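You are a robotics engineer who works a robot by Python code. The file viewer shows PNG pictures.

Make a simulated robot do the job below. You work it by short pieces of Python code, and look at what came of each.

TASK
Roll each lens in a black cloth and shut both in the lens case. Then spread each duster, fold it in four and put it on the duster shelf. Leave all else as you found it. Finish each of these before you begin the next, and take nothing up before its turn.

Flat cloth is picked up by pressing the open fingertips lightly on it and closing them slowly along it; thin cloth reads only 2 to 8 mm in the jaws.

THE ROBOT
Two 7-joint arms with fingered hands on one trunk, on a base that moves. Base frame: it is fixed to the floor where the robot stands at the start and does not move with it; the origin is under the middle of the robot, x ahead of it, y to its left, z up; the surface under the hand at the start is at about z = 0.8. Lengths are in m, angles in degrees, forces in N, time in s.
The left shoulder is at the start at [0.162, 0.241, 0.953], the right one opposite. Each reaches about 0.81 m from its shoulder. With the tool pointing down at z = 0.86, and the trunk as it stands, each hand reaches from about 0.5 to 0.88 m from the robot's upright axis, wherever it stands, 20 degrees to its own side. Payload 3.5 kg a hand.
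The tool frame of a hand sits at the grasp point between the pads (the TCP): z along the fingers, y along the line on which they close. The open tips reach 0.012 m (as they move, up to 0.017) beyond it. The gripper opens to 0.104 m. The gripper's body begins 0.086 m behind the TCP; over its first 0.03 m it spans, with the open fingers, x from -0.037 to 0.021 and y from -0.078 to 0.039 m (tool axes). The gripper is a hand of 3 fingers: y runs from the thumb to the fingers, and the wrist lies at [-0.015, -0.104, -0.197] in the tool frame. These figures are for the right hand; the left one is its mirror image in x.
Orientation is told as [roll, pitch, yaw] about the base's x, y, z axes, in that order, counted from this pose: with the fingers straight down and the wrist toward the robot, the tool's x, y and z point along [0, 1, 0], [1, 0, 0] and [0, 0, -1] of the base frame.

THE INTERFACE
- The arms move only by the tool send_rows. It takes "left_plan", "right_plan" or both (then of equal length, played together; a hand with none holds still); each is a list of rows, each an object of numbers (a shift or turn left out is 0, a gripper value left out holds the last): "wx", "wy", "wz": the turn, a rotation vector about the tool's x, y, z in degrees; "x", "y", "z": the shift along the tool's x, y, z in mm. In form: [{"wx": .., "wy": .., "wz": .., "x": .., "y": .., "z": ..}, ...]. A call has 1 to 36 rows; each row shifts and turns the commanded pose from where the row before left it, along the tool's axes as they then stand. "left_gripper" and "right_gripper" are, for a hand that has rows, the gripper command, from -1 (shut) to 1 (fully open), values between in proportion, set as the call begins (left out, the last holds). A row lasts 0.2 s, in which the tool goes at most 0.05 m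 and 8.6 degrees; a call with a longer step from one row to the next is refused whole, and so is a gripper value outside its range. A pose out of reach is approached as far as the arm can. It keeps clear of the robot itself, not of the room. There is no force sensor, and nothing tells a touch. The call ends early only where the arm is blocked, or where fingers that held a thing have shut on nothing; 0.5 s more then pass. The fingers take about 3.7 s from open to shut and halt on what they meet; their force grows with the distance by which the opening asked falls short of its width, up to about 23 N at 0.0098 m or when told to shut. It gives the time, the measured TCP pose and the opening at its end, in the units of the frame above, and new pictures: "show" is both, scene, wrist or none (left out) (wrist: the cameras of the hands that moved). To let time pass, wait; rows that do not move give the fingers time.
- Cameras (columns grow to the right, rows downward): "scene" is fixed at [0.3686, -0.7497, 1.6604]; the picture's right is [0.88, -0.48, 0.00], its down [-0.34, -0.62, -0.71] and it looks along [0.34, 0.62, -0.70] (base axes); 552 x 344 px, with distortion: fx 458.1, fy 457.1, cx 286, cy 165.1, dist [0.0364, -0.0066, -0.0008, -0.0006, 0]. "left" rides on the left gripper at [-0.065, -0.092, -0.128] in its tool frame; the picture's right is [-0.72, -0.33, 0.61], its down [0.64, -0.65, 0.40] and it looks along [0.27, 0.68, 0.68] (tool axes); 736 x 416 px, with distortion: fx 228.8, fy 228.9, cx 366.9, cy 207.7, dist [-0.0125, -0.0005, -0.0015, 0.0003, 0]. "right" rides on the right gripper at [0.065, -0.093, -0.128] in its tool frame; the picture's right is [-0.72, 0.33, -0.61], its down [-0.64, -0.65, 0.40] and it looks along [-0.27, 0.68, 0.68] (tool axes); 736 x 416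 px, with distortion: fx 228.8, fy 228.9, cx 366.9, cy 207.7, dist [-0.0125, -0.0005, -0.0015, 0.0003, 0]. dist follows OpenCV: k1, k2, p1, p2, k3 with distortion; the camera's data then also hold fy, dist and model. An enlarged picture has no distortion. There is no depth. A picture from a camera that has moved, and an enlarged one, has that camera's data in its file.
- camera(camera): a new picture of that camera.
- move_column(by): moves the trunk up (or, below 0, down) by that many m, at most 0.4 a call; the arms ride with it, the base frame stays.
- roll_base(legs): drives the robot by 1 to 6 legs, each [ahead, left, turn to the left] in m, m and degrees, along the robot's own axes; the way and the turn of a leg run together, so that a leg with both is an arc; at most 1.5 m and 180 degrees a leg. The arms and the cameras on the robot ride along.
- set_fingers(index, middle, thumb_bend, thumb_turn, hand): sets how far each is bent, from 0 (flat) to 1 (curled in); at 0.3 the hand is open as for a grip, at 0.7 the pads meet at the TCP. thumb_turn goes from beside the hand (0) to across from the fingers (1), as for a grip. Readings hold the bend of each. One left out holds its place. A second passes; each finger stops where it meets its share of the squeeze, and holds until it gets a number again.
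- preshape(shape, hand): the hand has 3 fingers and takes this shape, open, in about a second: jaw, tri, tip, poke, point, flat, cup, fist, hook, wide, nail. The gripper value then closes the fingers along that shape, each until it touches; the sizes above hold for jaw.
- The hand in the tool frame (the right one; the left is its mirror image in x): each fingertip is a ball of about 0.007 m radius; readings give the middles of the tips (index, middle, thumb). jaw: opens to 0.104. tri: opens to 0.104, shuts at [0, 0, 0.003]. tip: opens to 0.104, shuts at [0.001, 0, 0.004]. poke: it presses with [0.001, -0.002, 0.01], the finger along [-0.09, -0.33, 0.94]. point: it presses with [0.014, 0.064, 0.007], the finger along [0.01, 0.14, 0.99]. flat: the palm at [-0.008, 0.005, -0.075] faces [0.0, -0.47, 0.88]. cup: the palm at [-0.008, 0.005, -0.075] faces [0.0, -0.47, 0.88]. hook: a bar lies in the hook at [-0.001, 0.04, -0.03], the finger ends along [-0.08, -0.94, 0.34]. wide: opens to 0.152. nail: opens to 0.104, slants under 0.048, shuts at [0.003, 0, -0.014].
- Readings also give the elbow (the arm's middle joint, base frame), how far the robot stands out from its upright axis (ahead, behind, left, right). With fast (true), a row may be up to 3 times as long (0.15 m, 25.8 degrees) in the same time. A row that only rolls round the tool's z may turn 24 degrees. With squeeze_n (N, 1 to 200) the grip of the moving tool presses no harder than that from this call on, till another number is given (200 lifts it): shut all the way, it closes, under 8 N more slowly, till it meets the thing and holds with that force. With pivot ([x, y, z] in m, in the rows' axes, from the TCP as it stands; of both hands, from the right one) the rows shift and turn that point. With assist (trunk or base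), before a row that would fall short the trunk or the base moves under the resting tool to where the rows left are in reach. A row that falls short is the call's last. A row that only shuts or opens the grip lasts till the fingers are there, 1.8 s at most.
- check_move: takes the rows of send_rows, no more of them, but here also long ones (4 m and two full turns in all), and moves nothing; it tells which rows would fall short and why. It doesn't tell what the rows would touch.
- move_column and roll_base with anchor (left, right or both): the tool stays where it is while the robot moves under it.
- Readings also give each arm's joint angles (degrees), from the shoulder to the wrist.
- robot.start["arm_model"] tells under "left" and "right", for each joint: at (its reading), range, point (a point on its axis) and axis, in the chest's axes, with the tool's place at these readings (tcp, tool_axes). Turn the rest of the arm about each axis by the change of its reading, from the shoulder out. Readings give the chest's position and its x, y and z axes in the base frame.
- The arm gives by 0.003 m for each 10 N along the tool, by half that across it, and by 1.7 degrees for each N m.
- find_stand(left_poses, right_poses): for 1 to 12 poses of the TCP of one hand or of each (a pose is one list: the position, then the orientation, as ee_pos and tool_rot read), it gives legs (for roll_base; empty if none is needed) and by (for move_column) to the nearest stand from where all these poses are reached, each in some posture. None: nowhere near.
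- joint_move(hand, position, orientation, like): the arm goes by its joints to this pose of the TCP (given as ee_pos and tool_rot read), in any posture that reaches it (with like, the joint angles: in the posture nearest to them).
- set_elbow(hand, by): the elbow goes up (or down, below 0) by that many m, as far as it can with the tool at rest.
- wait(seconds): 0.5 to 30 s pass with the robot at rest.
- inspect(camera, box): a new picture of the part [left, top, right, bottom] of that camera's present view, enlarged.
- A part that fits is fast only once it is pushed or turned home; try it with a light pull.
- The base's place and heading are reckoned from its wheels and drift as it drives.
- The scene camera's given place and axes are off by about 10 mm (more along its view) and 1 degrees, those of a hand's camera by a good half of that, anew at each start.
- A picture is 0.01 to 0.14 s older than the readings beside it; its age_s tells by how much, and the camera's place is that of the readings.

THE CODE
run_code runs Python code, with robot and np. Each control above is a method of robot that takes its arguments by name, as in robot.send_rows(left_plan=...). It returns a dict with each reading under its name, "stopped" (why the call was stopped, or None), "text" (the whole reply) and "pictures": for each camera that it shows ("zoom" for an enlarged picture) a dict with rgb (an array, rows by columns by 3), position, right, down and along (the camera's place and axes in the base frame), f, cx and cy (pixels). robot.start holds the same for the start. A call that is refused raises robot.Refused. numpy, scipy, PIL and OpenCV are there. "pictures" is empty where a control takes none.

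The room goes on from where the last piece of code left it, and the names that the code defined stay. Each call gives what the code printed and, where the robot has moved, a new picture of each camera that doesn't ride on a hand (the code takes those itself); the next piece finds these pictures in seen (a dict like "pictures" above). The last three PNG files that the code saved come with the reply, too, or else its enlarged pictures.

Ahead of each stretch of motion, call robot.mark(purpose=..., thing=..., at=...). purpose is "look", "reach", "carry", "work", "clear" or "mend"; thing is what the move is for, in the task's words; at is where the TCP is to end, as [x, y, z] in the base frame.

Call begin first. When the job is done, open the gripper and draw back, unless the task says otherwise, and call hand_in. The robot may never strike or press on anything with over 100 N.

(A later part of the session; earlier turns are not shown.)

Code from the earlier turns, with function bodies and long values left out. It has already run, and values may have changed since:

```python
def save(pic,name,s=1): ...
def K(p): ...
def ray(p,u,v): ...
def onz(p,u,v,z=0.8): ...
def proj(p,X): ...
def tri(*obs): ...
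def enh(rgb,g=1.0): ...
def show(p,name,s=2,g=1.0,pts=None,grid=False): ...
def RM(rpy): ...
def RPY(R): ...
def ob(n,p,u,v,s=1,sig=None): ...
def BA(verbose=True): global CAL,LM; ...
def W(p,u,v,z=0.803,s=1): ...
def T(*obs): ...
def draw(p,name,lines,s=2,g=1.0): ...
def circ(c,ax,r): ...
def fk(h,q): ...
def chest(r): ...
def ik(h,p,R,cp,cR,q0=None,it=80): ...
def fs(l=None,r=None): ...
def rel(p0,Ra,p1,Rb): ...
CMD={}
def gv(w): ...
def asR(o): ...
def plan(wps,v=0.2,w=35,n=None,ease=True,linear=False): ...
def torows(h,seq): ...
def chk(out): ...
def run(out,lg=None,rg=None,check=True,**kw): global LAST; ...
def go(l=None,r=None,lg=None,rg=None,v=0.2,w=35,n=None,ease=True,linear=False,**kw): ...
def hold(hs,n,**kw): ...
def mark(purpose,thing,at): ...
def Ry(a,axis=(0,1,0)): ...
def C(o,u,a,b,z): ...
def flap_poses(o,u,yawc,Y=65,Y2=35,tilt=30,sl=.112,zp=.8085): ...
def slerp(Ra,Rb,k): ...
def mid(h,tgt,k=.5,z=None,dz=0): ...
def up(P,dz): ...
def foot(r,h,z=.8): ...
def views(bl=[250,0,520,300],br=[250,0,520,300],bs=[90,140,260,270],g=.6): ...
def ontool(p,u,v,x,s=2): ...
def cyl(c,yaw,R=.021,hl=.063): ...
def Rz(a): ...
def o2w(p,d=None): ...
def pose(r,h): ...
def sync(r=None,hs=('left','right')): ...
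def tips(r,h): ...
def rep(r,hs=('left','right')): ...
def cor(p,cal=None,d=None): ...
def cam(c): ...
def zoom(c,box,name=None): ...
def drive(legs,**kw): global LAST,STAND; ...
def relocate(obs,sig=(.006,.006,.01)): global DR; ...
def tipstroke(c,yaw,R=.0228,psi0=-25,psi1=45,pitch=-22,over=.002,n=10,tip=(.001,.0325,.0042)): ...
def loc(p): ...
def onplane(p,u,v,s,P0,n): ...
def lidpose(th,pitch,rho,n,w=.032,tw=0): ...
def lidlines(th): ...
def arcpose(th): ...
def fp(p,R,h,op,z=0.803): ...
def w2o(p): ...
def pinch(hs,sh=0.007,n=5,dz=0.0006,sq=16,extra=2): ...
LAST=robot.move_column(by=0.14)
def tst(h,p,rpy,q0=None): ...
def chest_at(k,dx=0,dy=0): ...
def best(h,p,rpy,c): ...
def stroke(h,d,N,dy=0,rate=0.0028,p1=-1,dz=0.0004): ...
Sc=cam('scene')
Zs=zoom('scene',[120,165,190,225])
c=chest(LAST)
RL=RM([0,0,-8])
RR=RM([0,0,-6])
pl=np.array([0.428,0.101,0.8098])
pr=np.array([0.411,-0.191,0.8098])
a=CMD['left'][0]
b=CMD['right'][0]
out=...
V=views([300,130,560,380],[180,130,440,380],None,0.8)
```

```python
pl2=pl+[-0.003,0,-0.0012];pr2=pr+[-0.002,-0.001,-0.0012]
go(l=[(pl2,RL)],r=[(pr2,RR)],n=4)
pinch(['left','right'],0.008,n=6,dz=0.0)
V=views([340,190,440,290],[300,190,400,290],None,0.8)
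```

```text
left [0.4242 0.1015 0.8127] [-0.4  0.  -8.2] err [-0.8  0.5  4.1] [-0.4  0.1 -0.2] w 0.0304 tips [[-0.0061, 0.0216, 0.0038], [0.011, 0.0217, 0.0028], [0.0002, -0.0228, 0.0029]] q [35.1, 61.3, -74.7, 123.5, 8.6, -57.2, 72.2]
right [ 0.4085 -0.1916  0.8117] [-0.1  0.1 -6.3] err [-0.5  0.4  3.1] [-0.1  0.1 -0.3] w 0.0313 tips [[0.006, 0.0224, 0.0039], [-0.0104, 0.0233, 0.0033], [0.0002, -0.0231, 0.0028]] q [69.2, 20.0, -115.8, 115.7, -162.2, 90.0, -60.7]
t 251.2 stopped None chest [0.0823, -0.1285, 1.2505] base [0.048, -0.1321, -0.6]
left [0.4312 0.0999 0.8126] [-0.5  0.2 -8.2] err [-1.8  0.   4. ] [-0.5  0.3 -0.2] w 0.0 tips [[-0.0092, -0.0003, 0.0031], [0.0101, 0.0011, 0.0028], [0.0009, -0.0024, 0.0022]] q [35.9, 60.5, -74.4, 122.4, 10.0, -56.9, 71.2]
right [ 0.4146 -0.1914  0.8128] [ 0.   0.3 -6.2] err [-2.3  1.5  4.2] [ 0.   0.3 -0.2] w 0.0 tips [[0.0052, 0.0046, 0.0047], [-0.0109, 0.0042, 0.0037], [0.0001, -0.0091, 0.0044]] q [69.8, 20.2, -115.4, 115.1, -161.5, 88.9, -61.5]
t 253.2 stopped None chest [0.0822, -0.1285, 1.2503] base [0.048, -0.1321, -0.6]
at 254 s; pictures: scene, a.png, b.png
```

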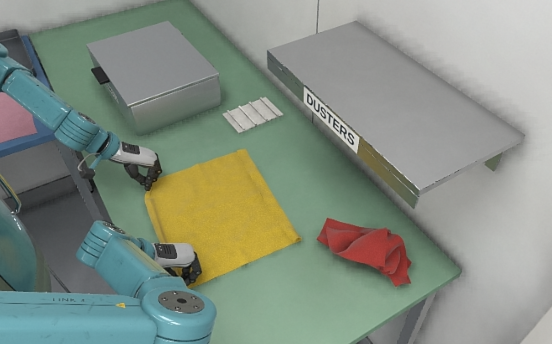

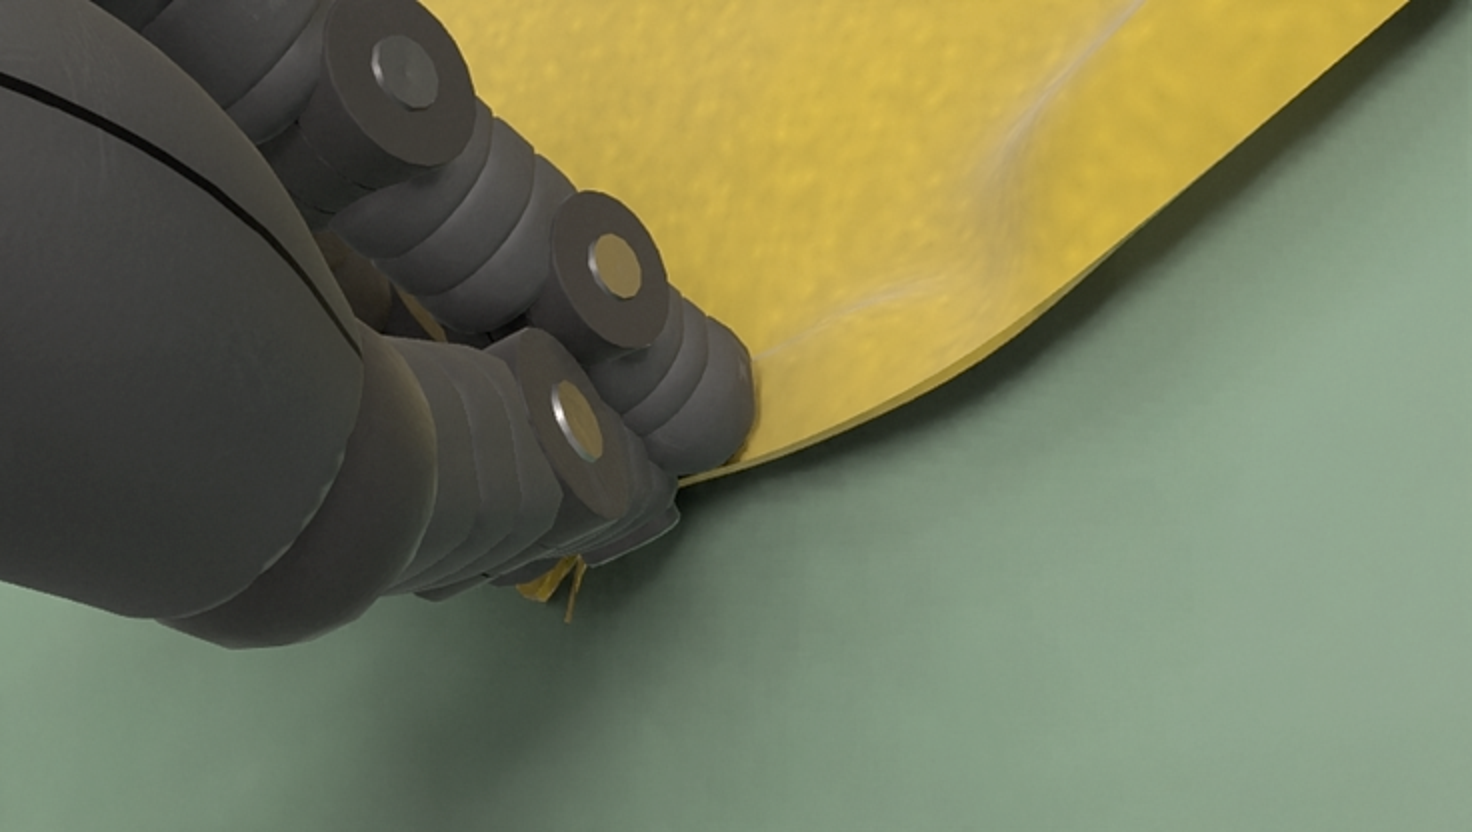

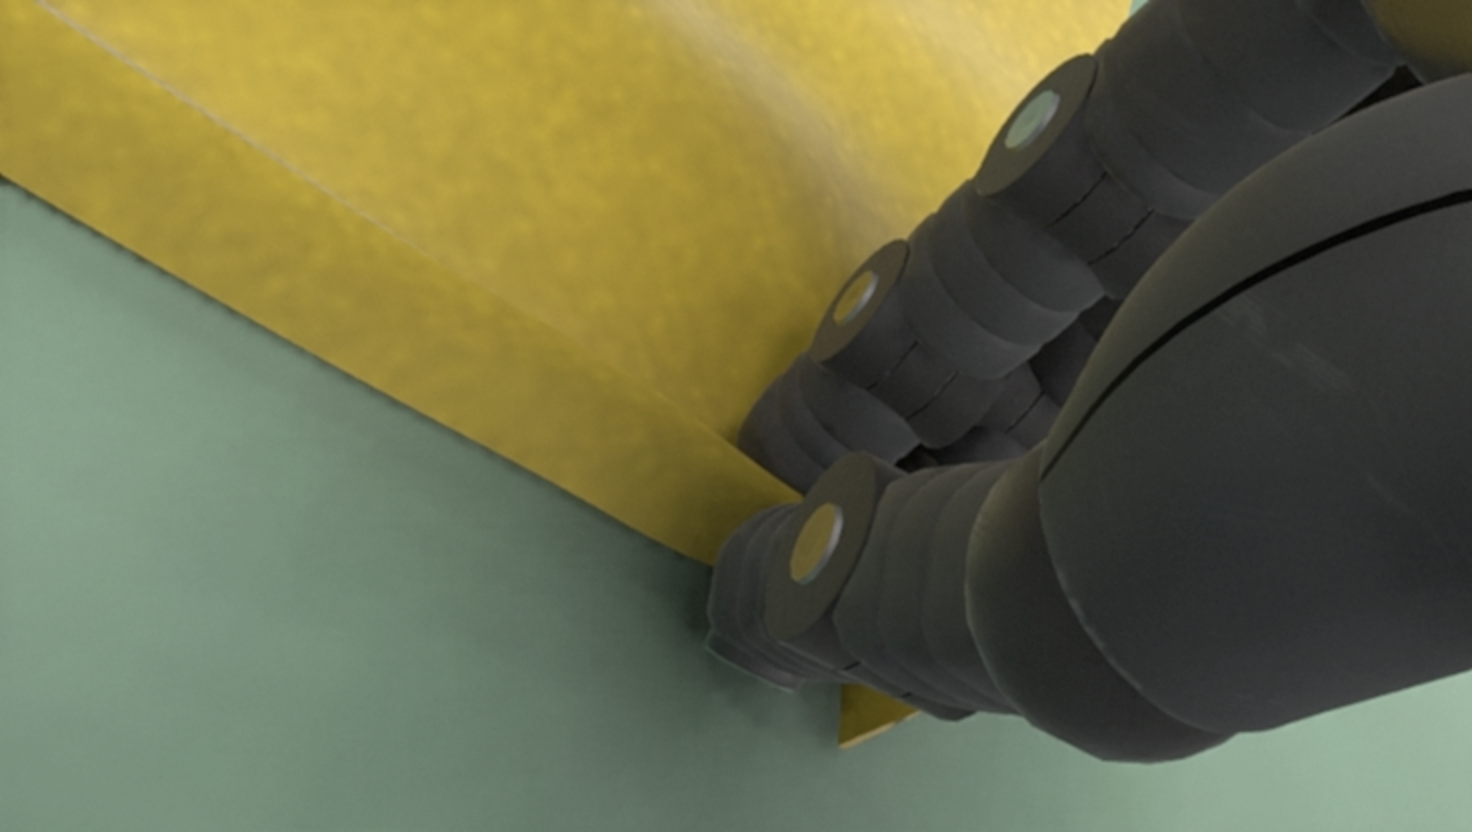

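```python
a=CMD['left'][0];b=CMD['right'][0]
mark('mend','yellow duster',[0.47,-0.195,0.88])
go(l=[(a+[0.004,0,0.02],RL),([0.475,0.102,0.885],[0,-3,-8])],r=[(b+[0.004,0,0.02],RR),([0.47,-0.193,0.885],[0,-3,-6])],v=0.13)
V=views([300,130,560,380],[180,130,440,380],None,0.8)
```

```text
left [0.474  0.1034 0.8869] [-0.4 -2.8 -8.2] err [-1.   1.4  1.9] [-0.4  0.3 -0.2] w 0.0 tips [[-0.0066, 0.0, 0.0019], [0.0113, 0.0023, 0.004], [0.0021, 0.0009, -0.0003]] q [44.2, 62.8, -68.9, 126.9, 21.6, -61.4, 65.0]
right [ 0.4689 -0.1928  0.8865] [-0.1 -3.  -6.2] err [-1.1  0.2  1.5] [-0.1  0.  -0.2] w 0.0 tips [[0.0039, 0.0047, 0.0047], [-0.012, 0.0052, 0.0041], [0.0001, -0.0091, 0.0044]] q [79.4, 22.6, -109.3, 118.0, -153.6, 90.0, -67.4]
t 255.4 stopped None chest [0.083, -0.1284, 1.2502] base [0.048, -0.1321, -0.6]
at 256 s; pictures: scene, a.png, b.png
```

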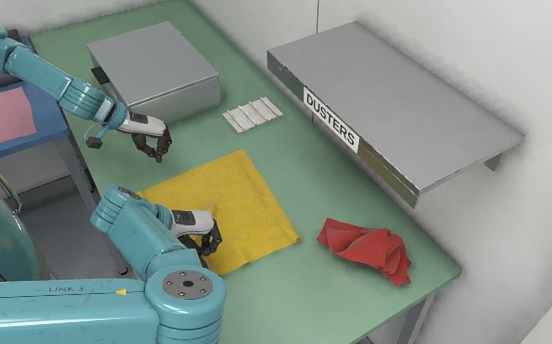

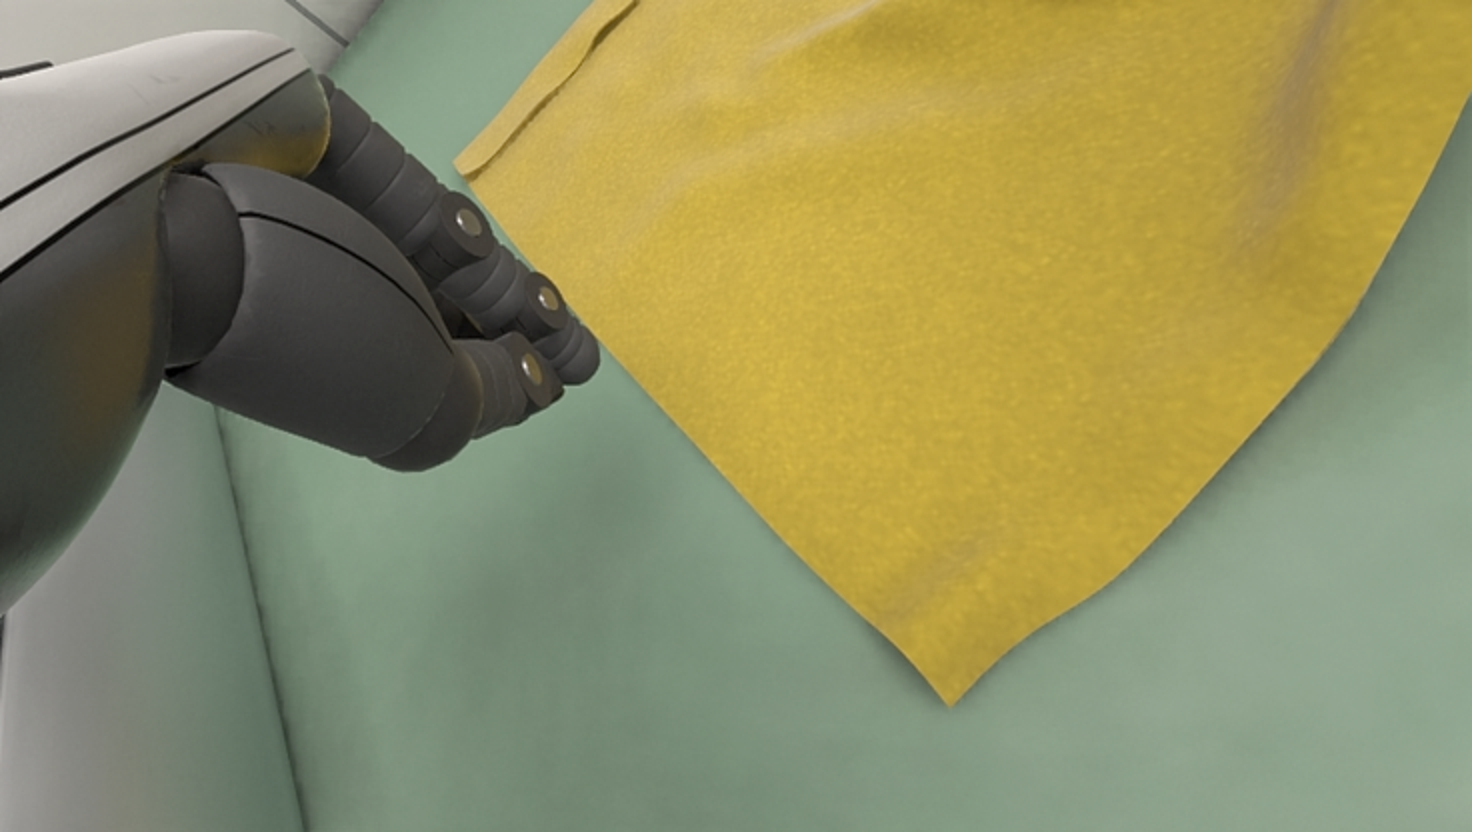

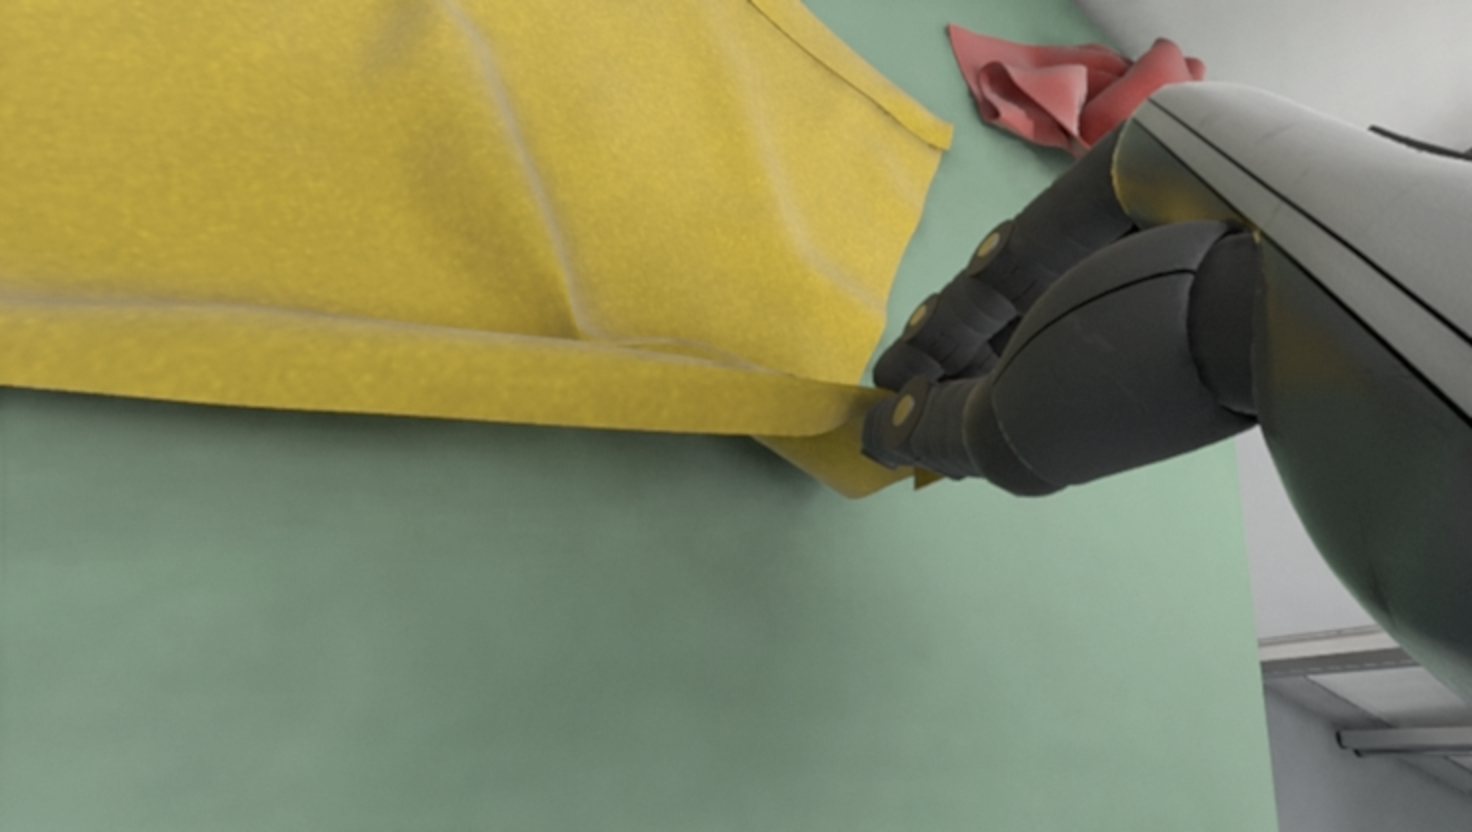

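```python
Lf=V['left']
P0=W(Lf,950,707,0.802,2);P1=W(Lf,760,515,0.802,2);P2=W(Lf,1115,580,0.802,2);print(P0,P1,P2)
e1=(P1-P0)/np.linalg.norm(P1-P0);print(np.degrees(np.arctan2(e1[1],e1[0])))
yw=np.degrees(np.arctan2(e1[1],e1[0]))-8
RL=RM([0,0,yw]);e2=np.cross(e1,[0,0,1])
pl=P0+e1*0.033+e2*0.021;pl[2]=0.8088
draw(Lf,'a.png',fp(pl,RL,'left',0.036),2,0.8);print(pl,yw)
```

```text
[0.3943 0.095  0.802 ] [0.4534 0.1018 0.802 ] [0.3933 0.0505 0.802 ]
6.555704301086057
[0.4294 0.0779 0.8088] -1.444295698913943
at 256 s; pictures: a.png
```

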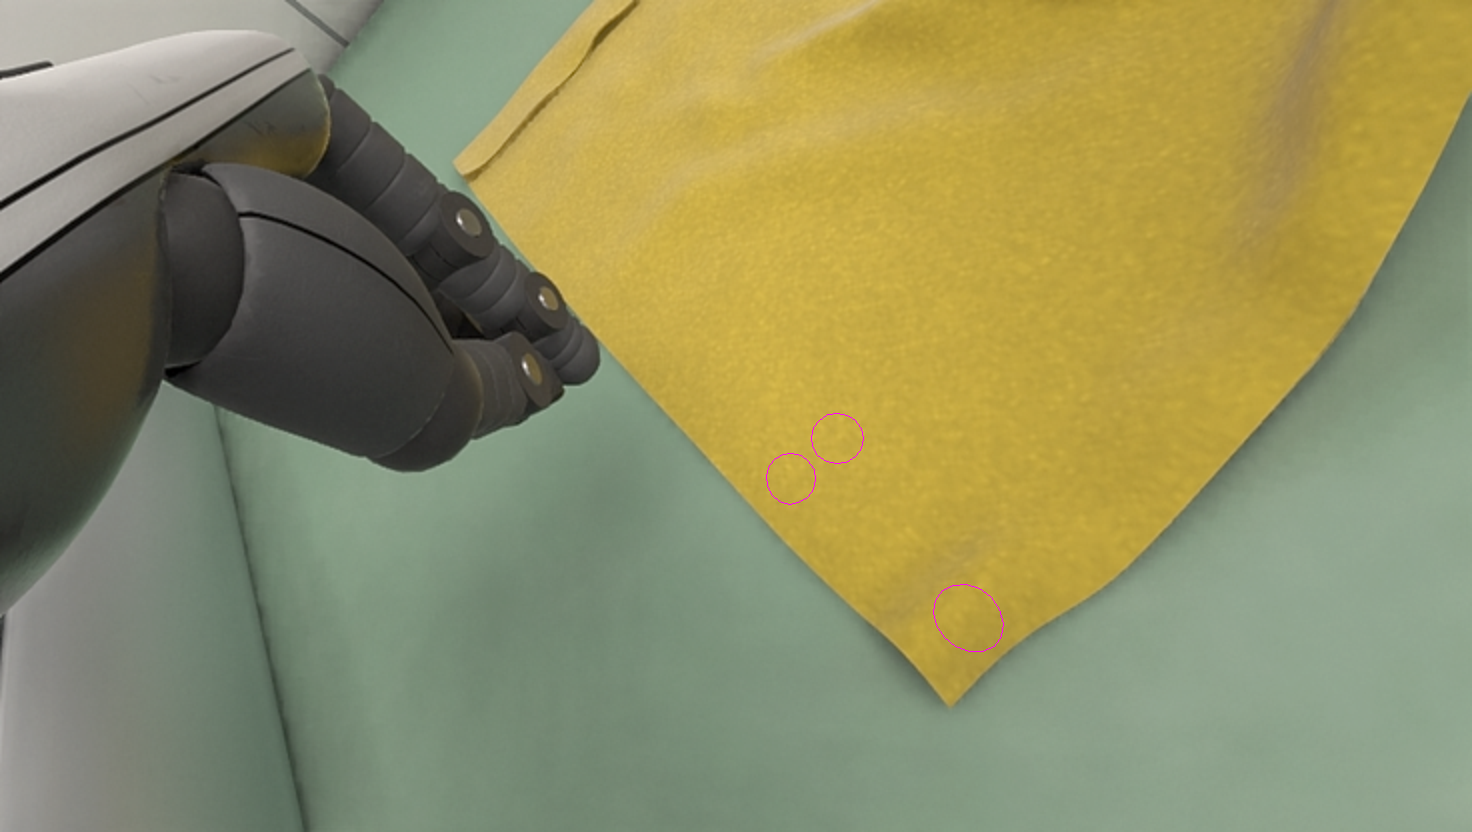

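```python
pl=pl-e2*0.002
mark('mend','yellow duster',pl)
go(l=[(pl+[0.006,0.003,0.025],RL),(pl,RL)],lg=gv(0.036),n=9)
pinch(['left'],0.016,n=6,dz=0.0,extra=3)
V=views([340,190,440,290],None,None,0.8)
```

```text
left [0.4288 0.0807 0.8129] [ 0.  -0.2 -1.5] err [-0.4  0.8  4.1] [-0.  -0.2 -0. ] w 0.036 tips [[-0.0054, 0.0253, 0.0042], [0.0109, 0.0235, 0.0037], [0.0, -0.0261, 0.0031]] q [34.5, 55.1, -73.9, 123.5, 5.8, -67.3, 77.3]
t 258.1 stopped None chest [0.0824, -0.1285, 1.2507] base [0.048, -0.1321, -0.6]
left [0.4444 0.0793 0.8129] [-0.1  0.1 -1.6] err [-0.9 -0.2  4.1] [-0.1  0.1 -0.1] w 0.0 tips [[-0.0045, 0.0017, 0.0046], [0.0113, 0.0029, 0.0026], [0.001, -0.0124, 0.0037]] q [36.2, 53.7, -73.2, 120.9, 8.3, -66.4, 75.5]
t 260.5 stopped None chest [0.0825, -0.1287, 1.2506] base [0.048, -0.1321, -0.6]
at 261 s; pictures: scene, a.png
```

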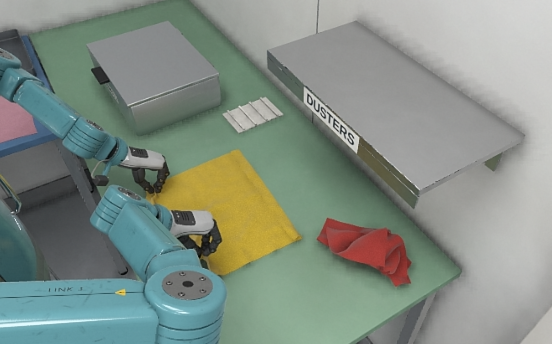

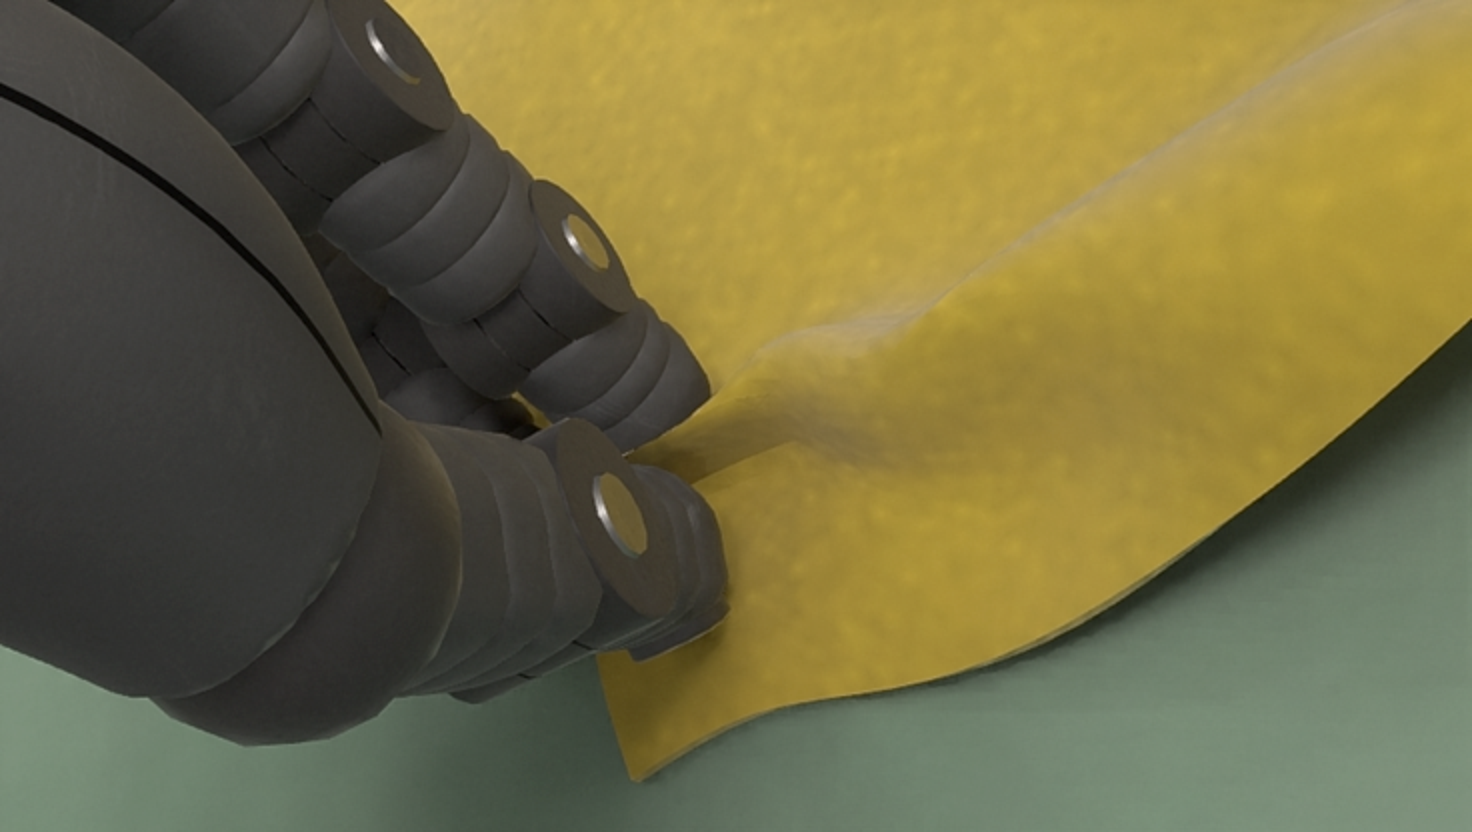

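```python
a=CMD['left'][0];b=CMD['right'][0]
out=plan({'left':[([0.49,0.09,0.885],[0,-4,-5]),([0.59,0.095,0.99],[0,-16,-8]),([0.688,0.095,1.098],[0,-30,-8])],
 'right':[([0.48,-0.193,0.895],[0,-4,-5]),([0.59,-0.195,1.005],[0,-16,0]),([0.688,-0.195,1.112],[0,-30,2])]},v=0.17)
print(len(out['left']),chk(out))
mark('mend','yellow duster',[0.688,-0.195,1.112])
run(out)
V=views([300,0,736,416],[0,0,436,416],[180,70,380,270],0.8)
```

```text
14 ['every row is in reach']
left [0.6881 0.0955 1.0983] [ -0.2 -29.6  -8.1] err [0.1 0.5 0.3] [-0.1  0.4 -0.2] w 0.0 tips [[-0.0081, 0.0023, 0.0032], [0.0113, 0.0013, 0.0014], [0.0011, -0.009, 0.0035]] q [68.7, 49.5, -60.1, 104.1, 27.9, -53.1, 51.9]
right [ 0.6871 -0.1941  1.1131] [ -0.2 -29.9   2. ] err [-0.9  0.9  1.1] [-0.2  0.1 -0.1] w 0.0 tips [[0.0039, 0.0047, 0.0047], [-0.012, 0.0052, 0.0041], [0.0001, -0.0091, 0.0044]] q [100.9, 24.6, -100.2, 98.2, -154.6, 69.5, -89.5]
t 266.9 stopped None chest [0.0829, -0.1284, 1.2505] base [0.048, -0.1321, -0.6]
at 268 s; pictures: scene, a.png, b.png, c.png
```

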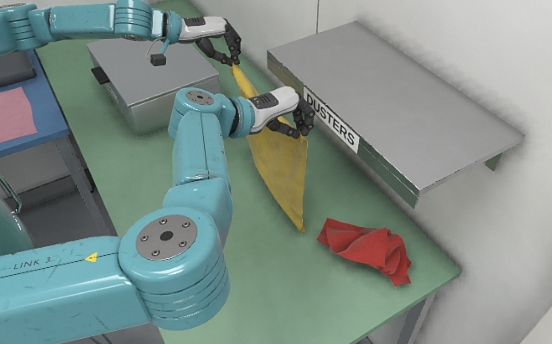

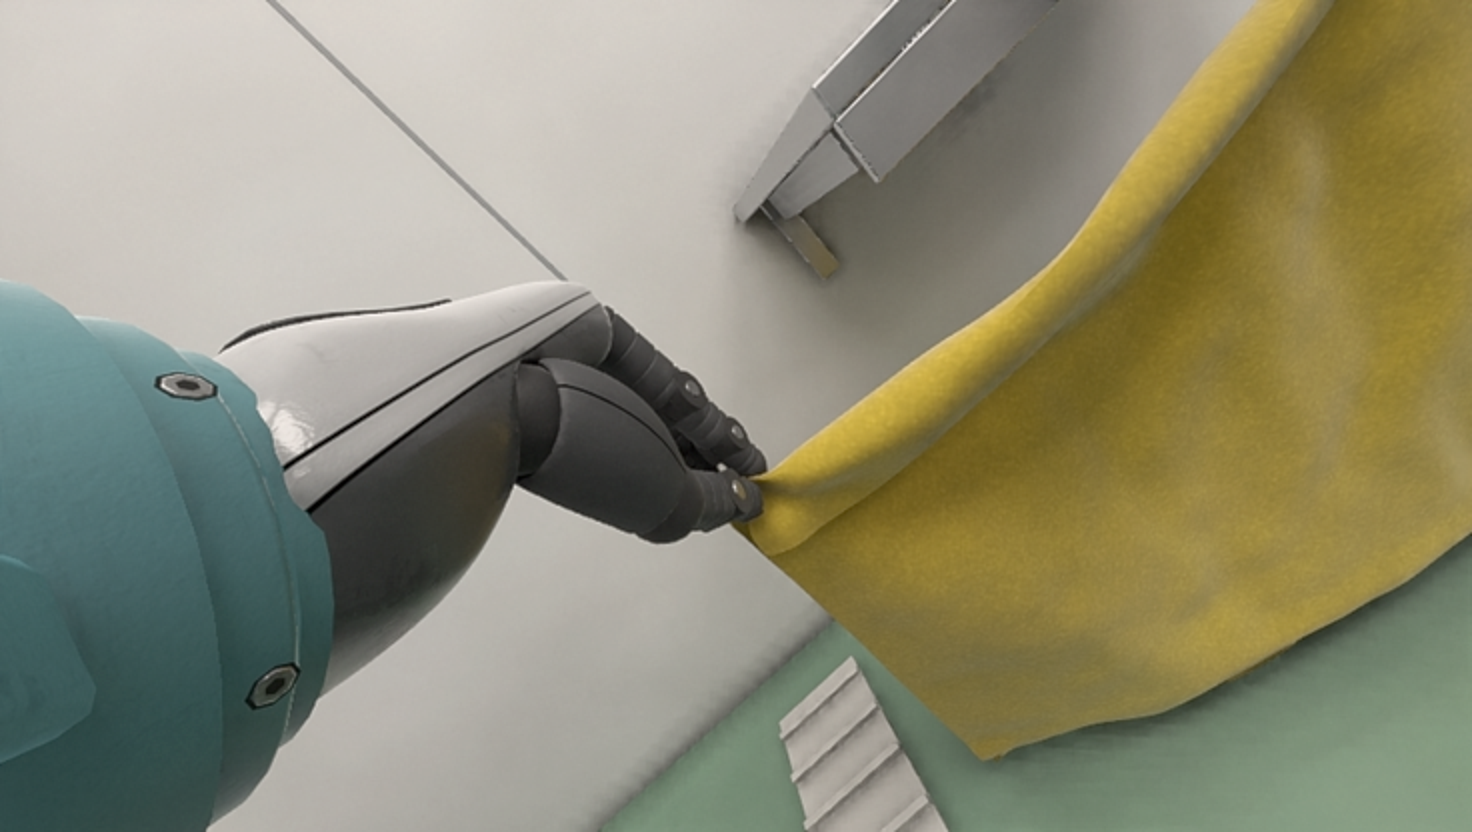

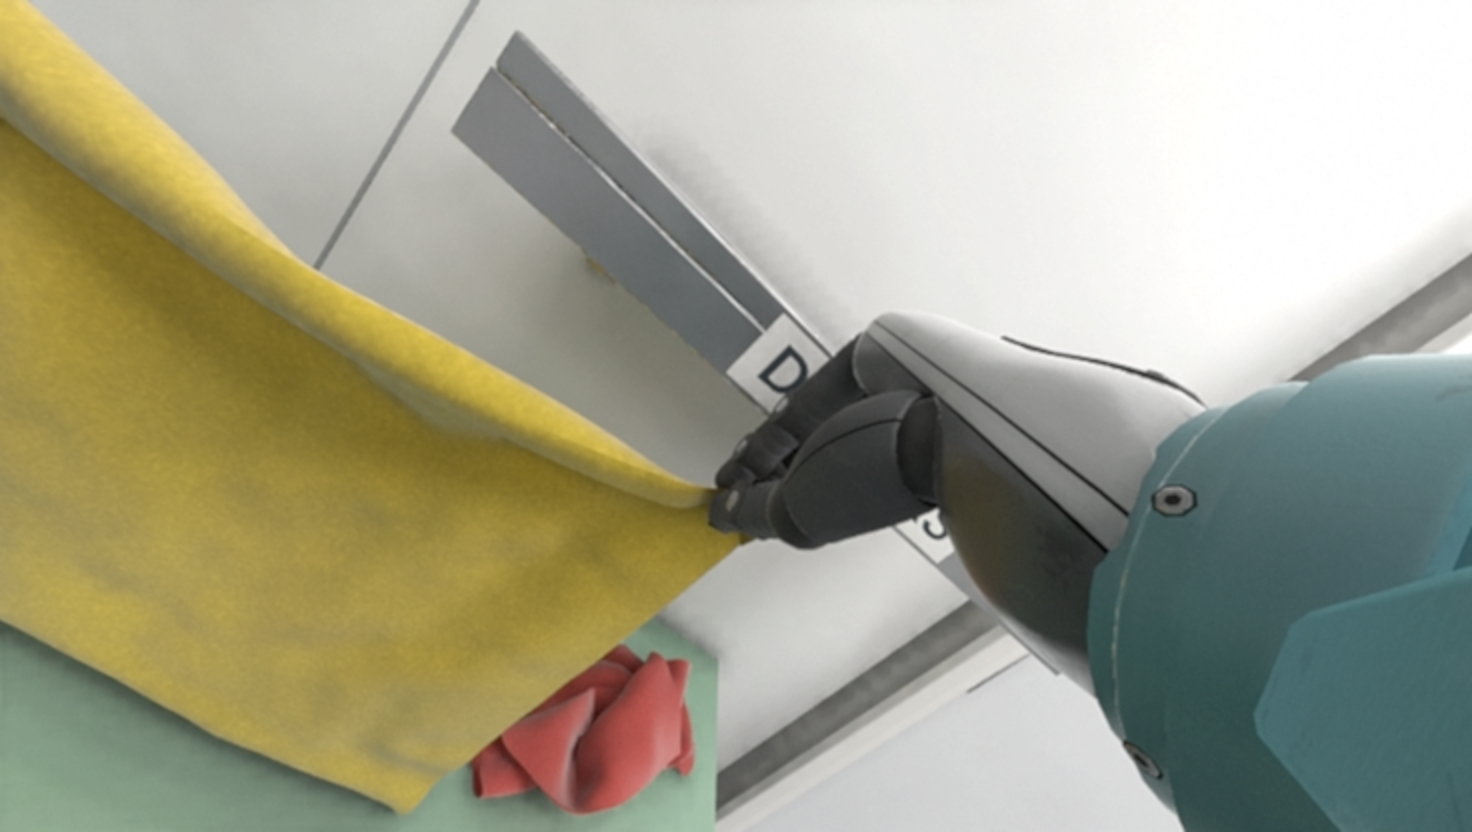

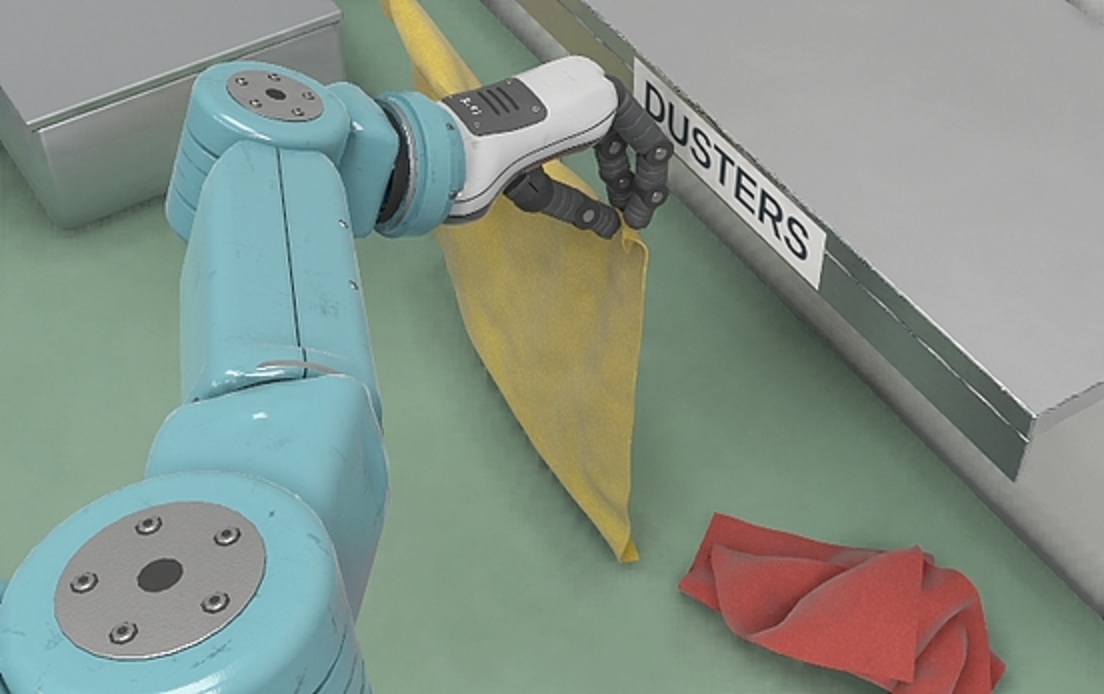

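```python
path=[(0.676,1.088,-27),(0.632,1.035,-17),(0.55,0.95,-2),(0.462,0.872,13),(0.40,0.843,24)]
L_=[([x+0.015*i/4,0.096,z-0.014*(1-i/4)],[0,p,-8]) for i,(x,z,p) in enumerate(path)]
R_=[([x,-0.196,z],[0,p,2]) for x,z,p in path]
out=plan({'left':L_,'right':R_},v=0.16)
print(len(out['left']),chk(out))
mark('work','yellow duster',R_[-1][0])
run(out)
V=views([300,0,736,416],[0,0,436,416],[100,110,350,290],0.8)
```

```text
15 ['every row is in reach']
left [0.4135 0.0966 0.8444] [-0.3 24.4 -8.4] err [-1.5  0.6  1.4] [-0.2  0.4 -0.2] w 0.0 tips [[-0.0081, 0.0023, 0.0032], [0.0107, 0.0025, 0.0027], [0.0017, -0.0073, 0.0032]] q [51.7, 55.3, -74.9, 117.7, 48.4, -74.5, 54.9]
right [ 0.3979 -0.1951  0.844 ] [ 0.  24.3  1.8] err [-2.1  0.9  1. ] [-0.   0.3 -0.2] w 0.0 tips [[0.0039, 0.0047, 0.0047], [-0.012, 0.0052, 0.0041], [0.0001, -0.0091, 0.0044]] q [78.7, 25.2, -108.5, 112.6, -127.9, 74.1, -84.4]
t 274.3 stopped None chest [0.0829, -0.1284, 1.2508] base [0.048, -0.1321, -0.6]
at 274 s; pictures: scene, a.png, b.png, c.png
```

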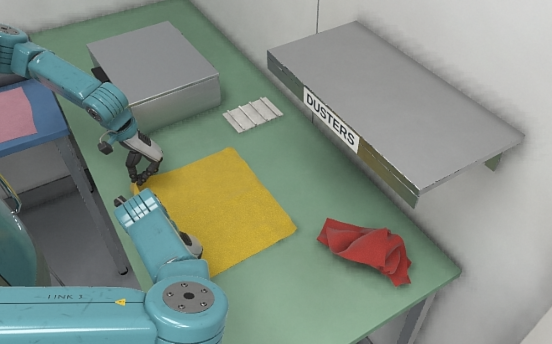

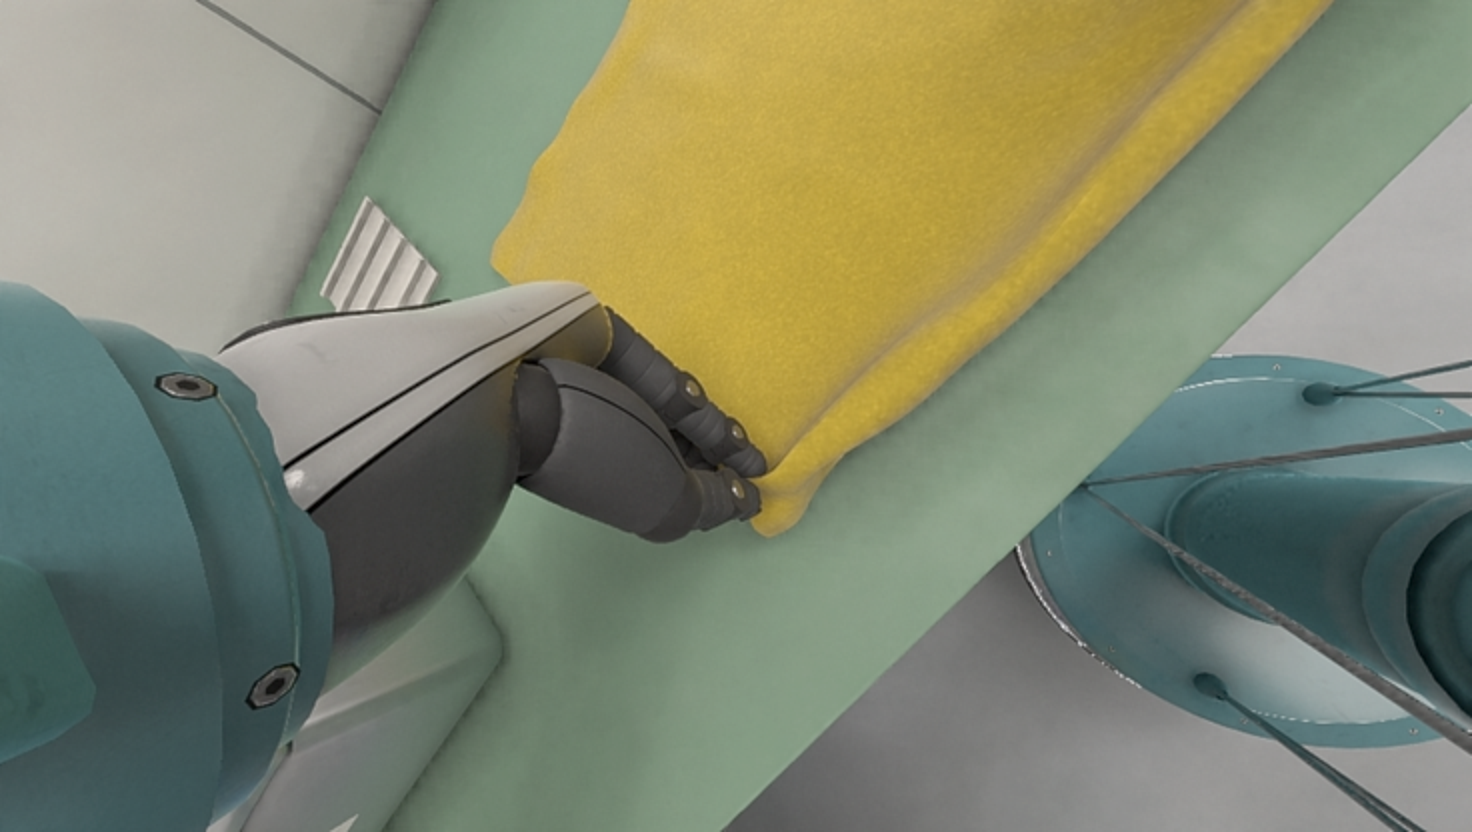

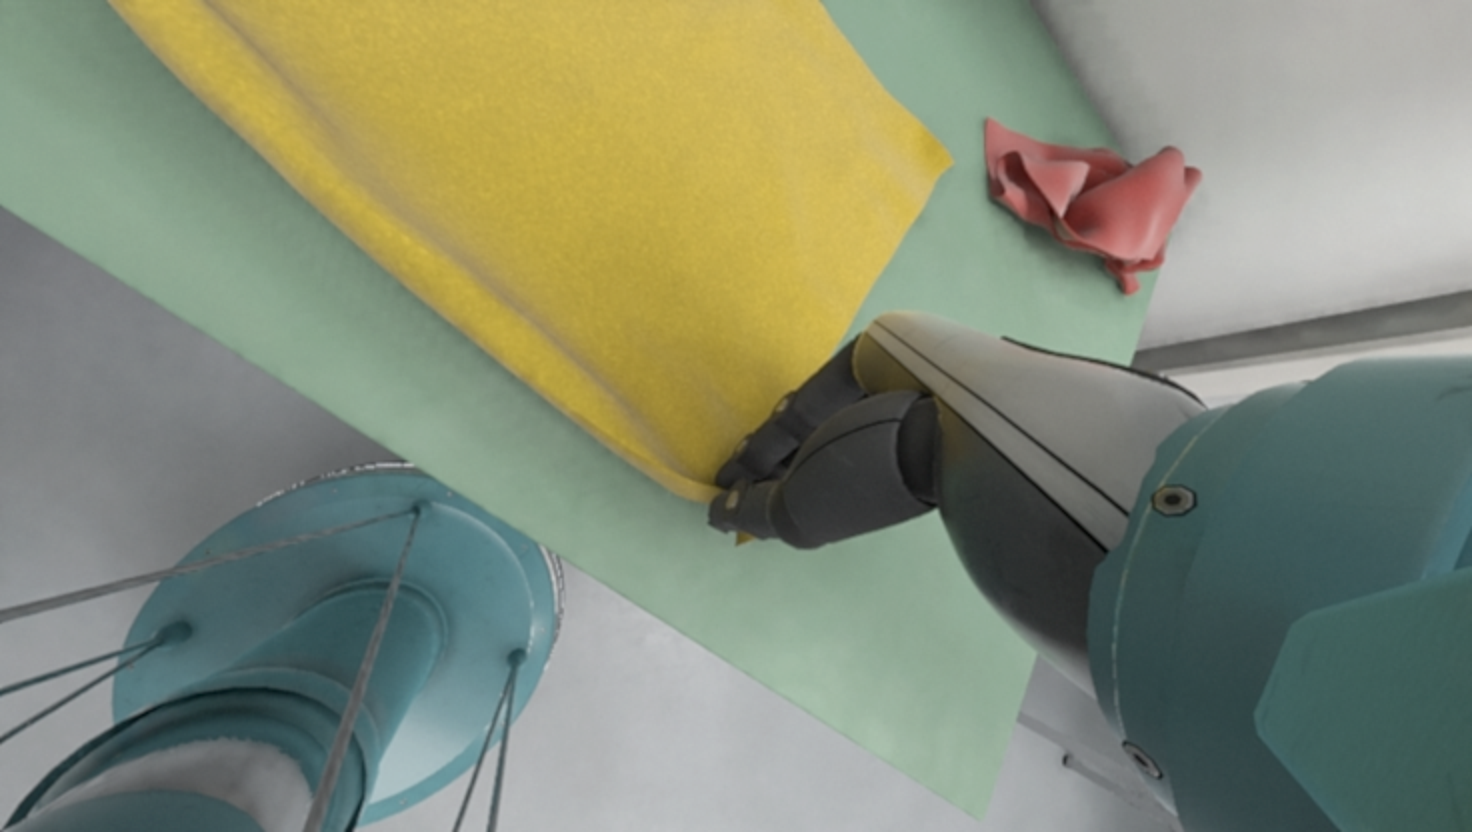

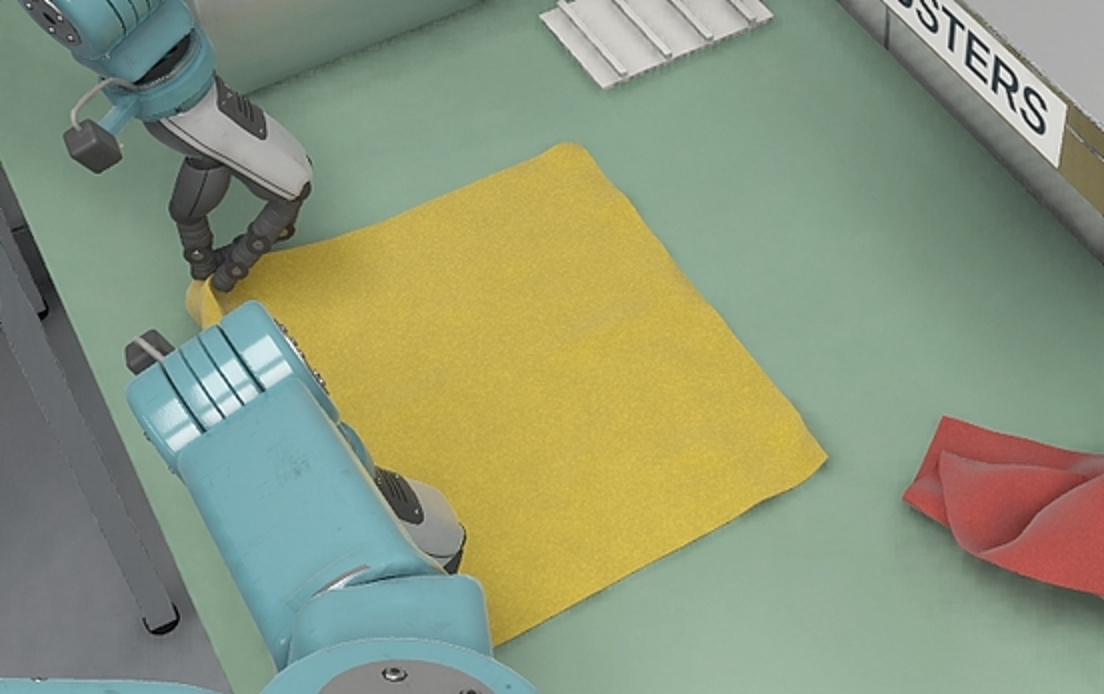

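```python
V2=views([350,140,560,300],[190,140,390,300],[120,150,190,210],0.8)
Lf=V['left'];Rr=V['right']
for uv in [(770,537),(840,460),(1000,335),(1330,5)]: print('L',uv,W(Lf,*uv,0.803,2),W(Lf,*uv,0.82,2))
for uv in [(737,545),(690,500),(570,418),(300,195),(112,0)]: print('R',uv,W(Rr,*uv,0.803,2),W(Rr,*uv,0.82,2))
print(W(V['scene'],575,143,0.802,2),W(V['scene'],828,458,0.802,2))
print(cor(Lf)['position'],cor(Rr)['position'])
```

```text
L (770, 537) [0.3927 0.1178 0.803 ] [0.3907 0.1113 0.82  ]
L (840, 460) [0.394  0.0681 0.803 ] [0.3919 0.0658 0.82  ]
L (1000, 335) [ 0.3828 -0.0126  0.803 ] [ 0.3816 -0.008   0.82  ]
L (1330, 5) [ 0.3817 -0.1519  0.803 ] [ 0.3807 -0.1355  0.82  ]
R (737, 545) [ 0.3849 -0.2277  0.803 ] [ 0.383  -0.2196  0.82  ]
R (690, 500) [ 0.3872 -0.1931  0.803 ] [ 0.3851 -0.1879  0.82  ]
R (570, 418) [ 0.3813 -0.1252  0.803 ] [ 0.3797 -0.1255  0.82  ]
R (300, 195) [0.3819 0.0004 0.803 ] [ 0.3803 -0.0102  0.82  ]
R (112, 0) [0.3923 0.076  0.803 ] [0.3898 0.0592 0.82  ]
[0.6742 0.1368 0.802 ] [ 0.694  -0.1897  0.802 ]
[0.3692 0.0413 1.0033] [ 0.3617 -0.1294  1.011 ]
at 274 s; pictures: a.png, b.png, c.png
```

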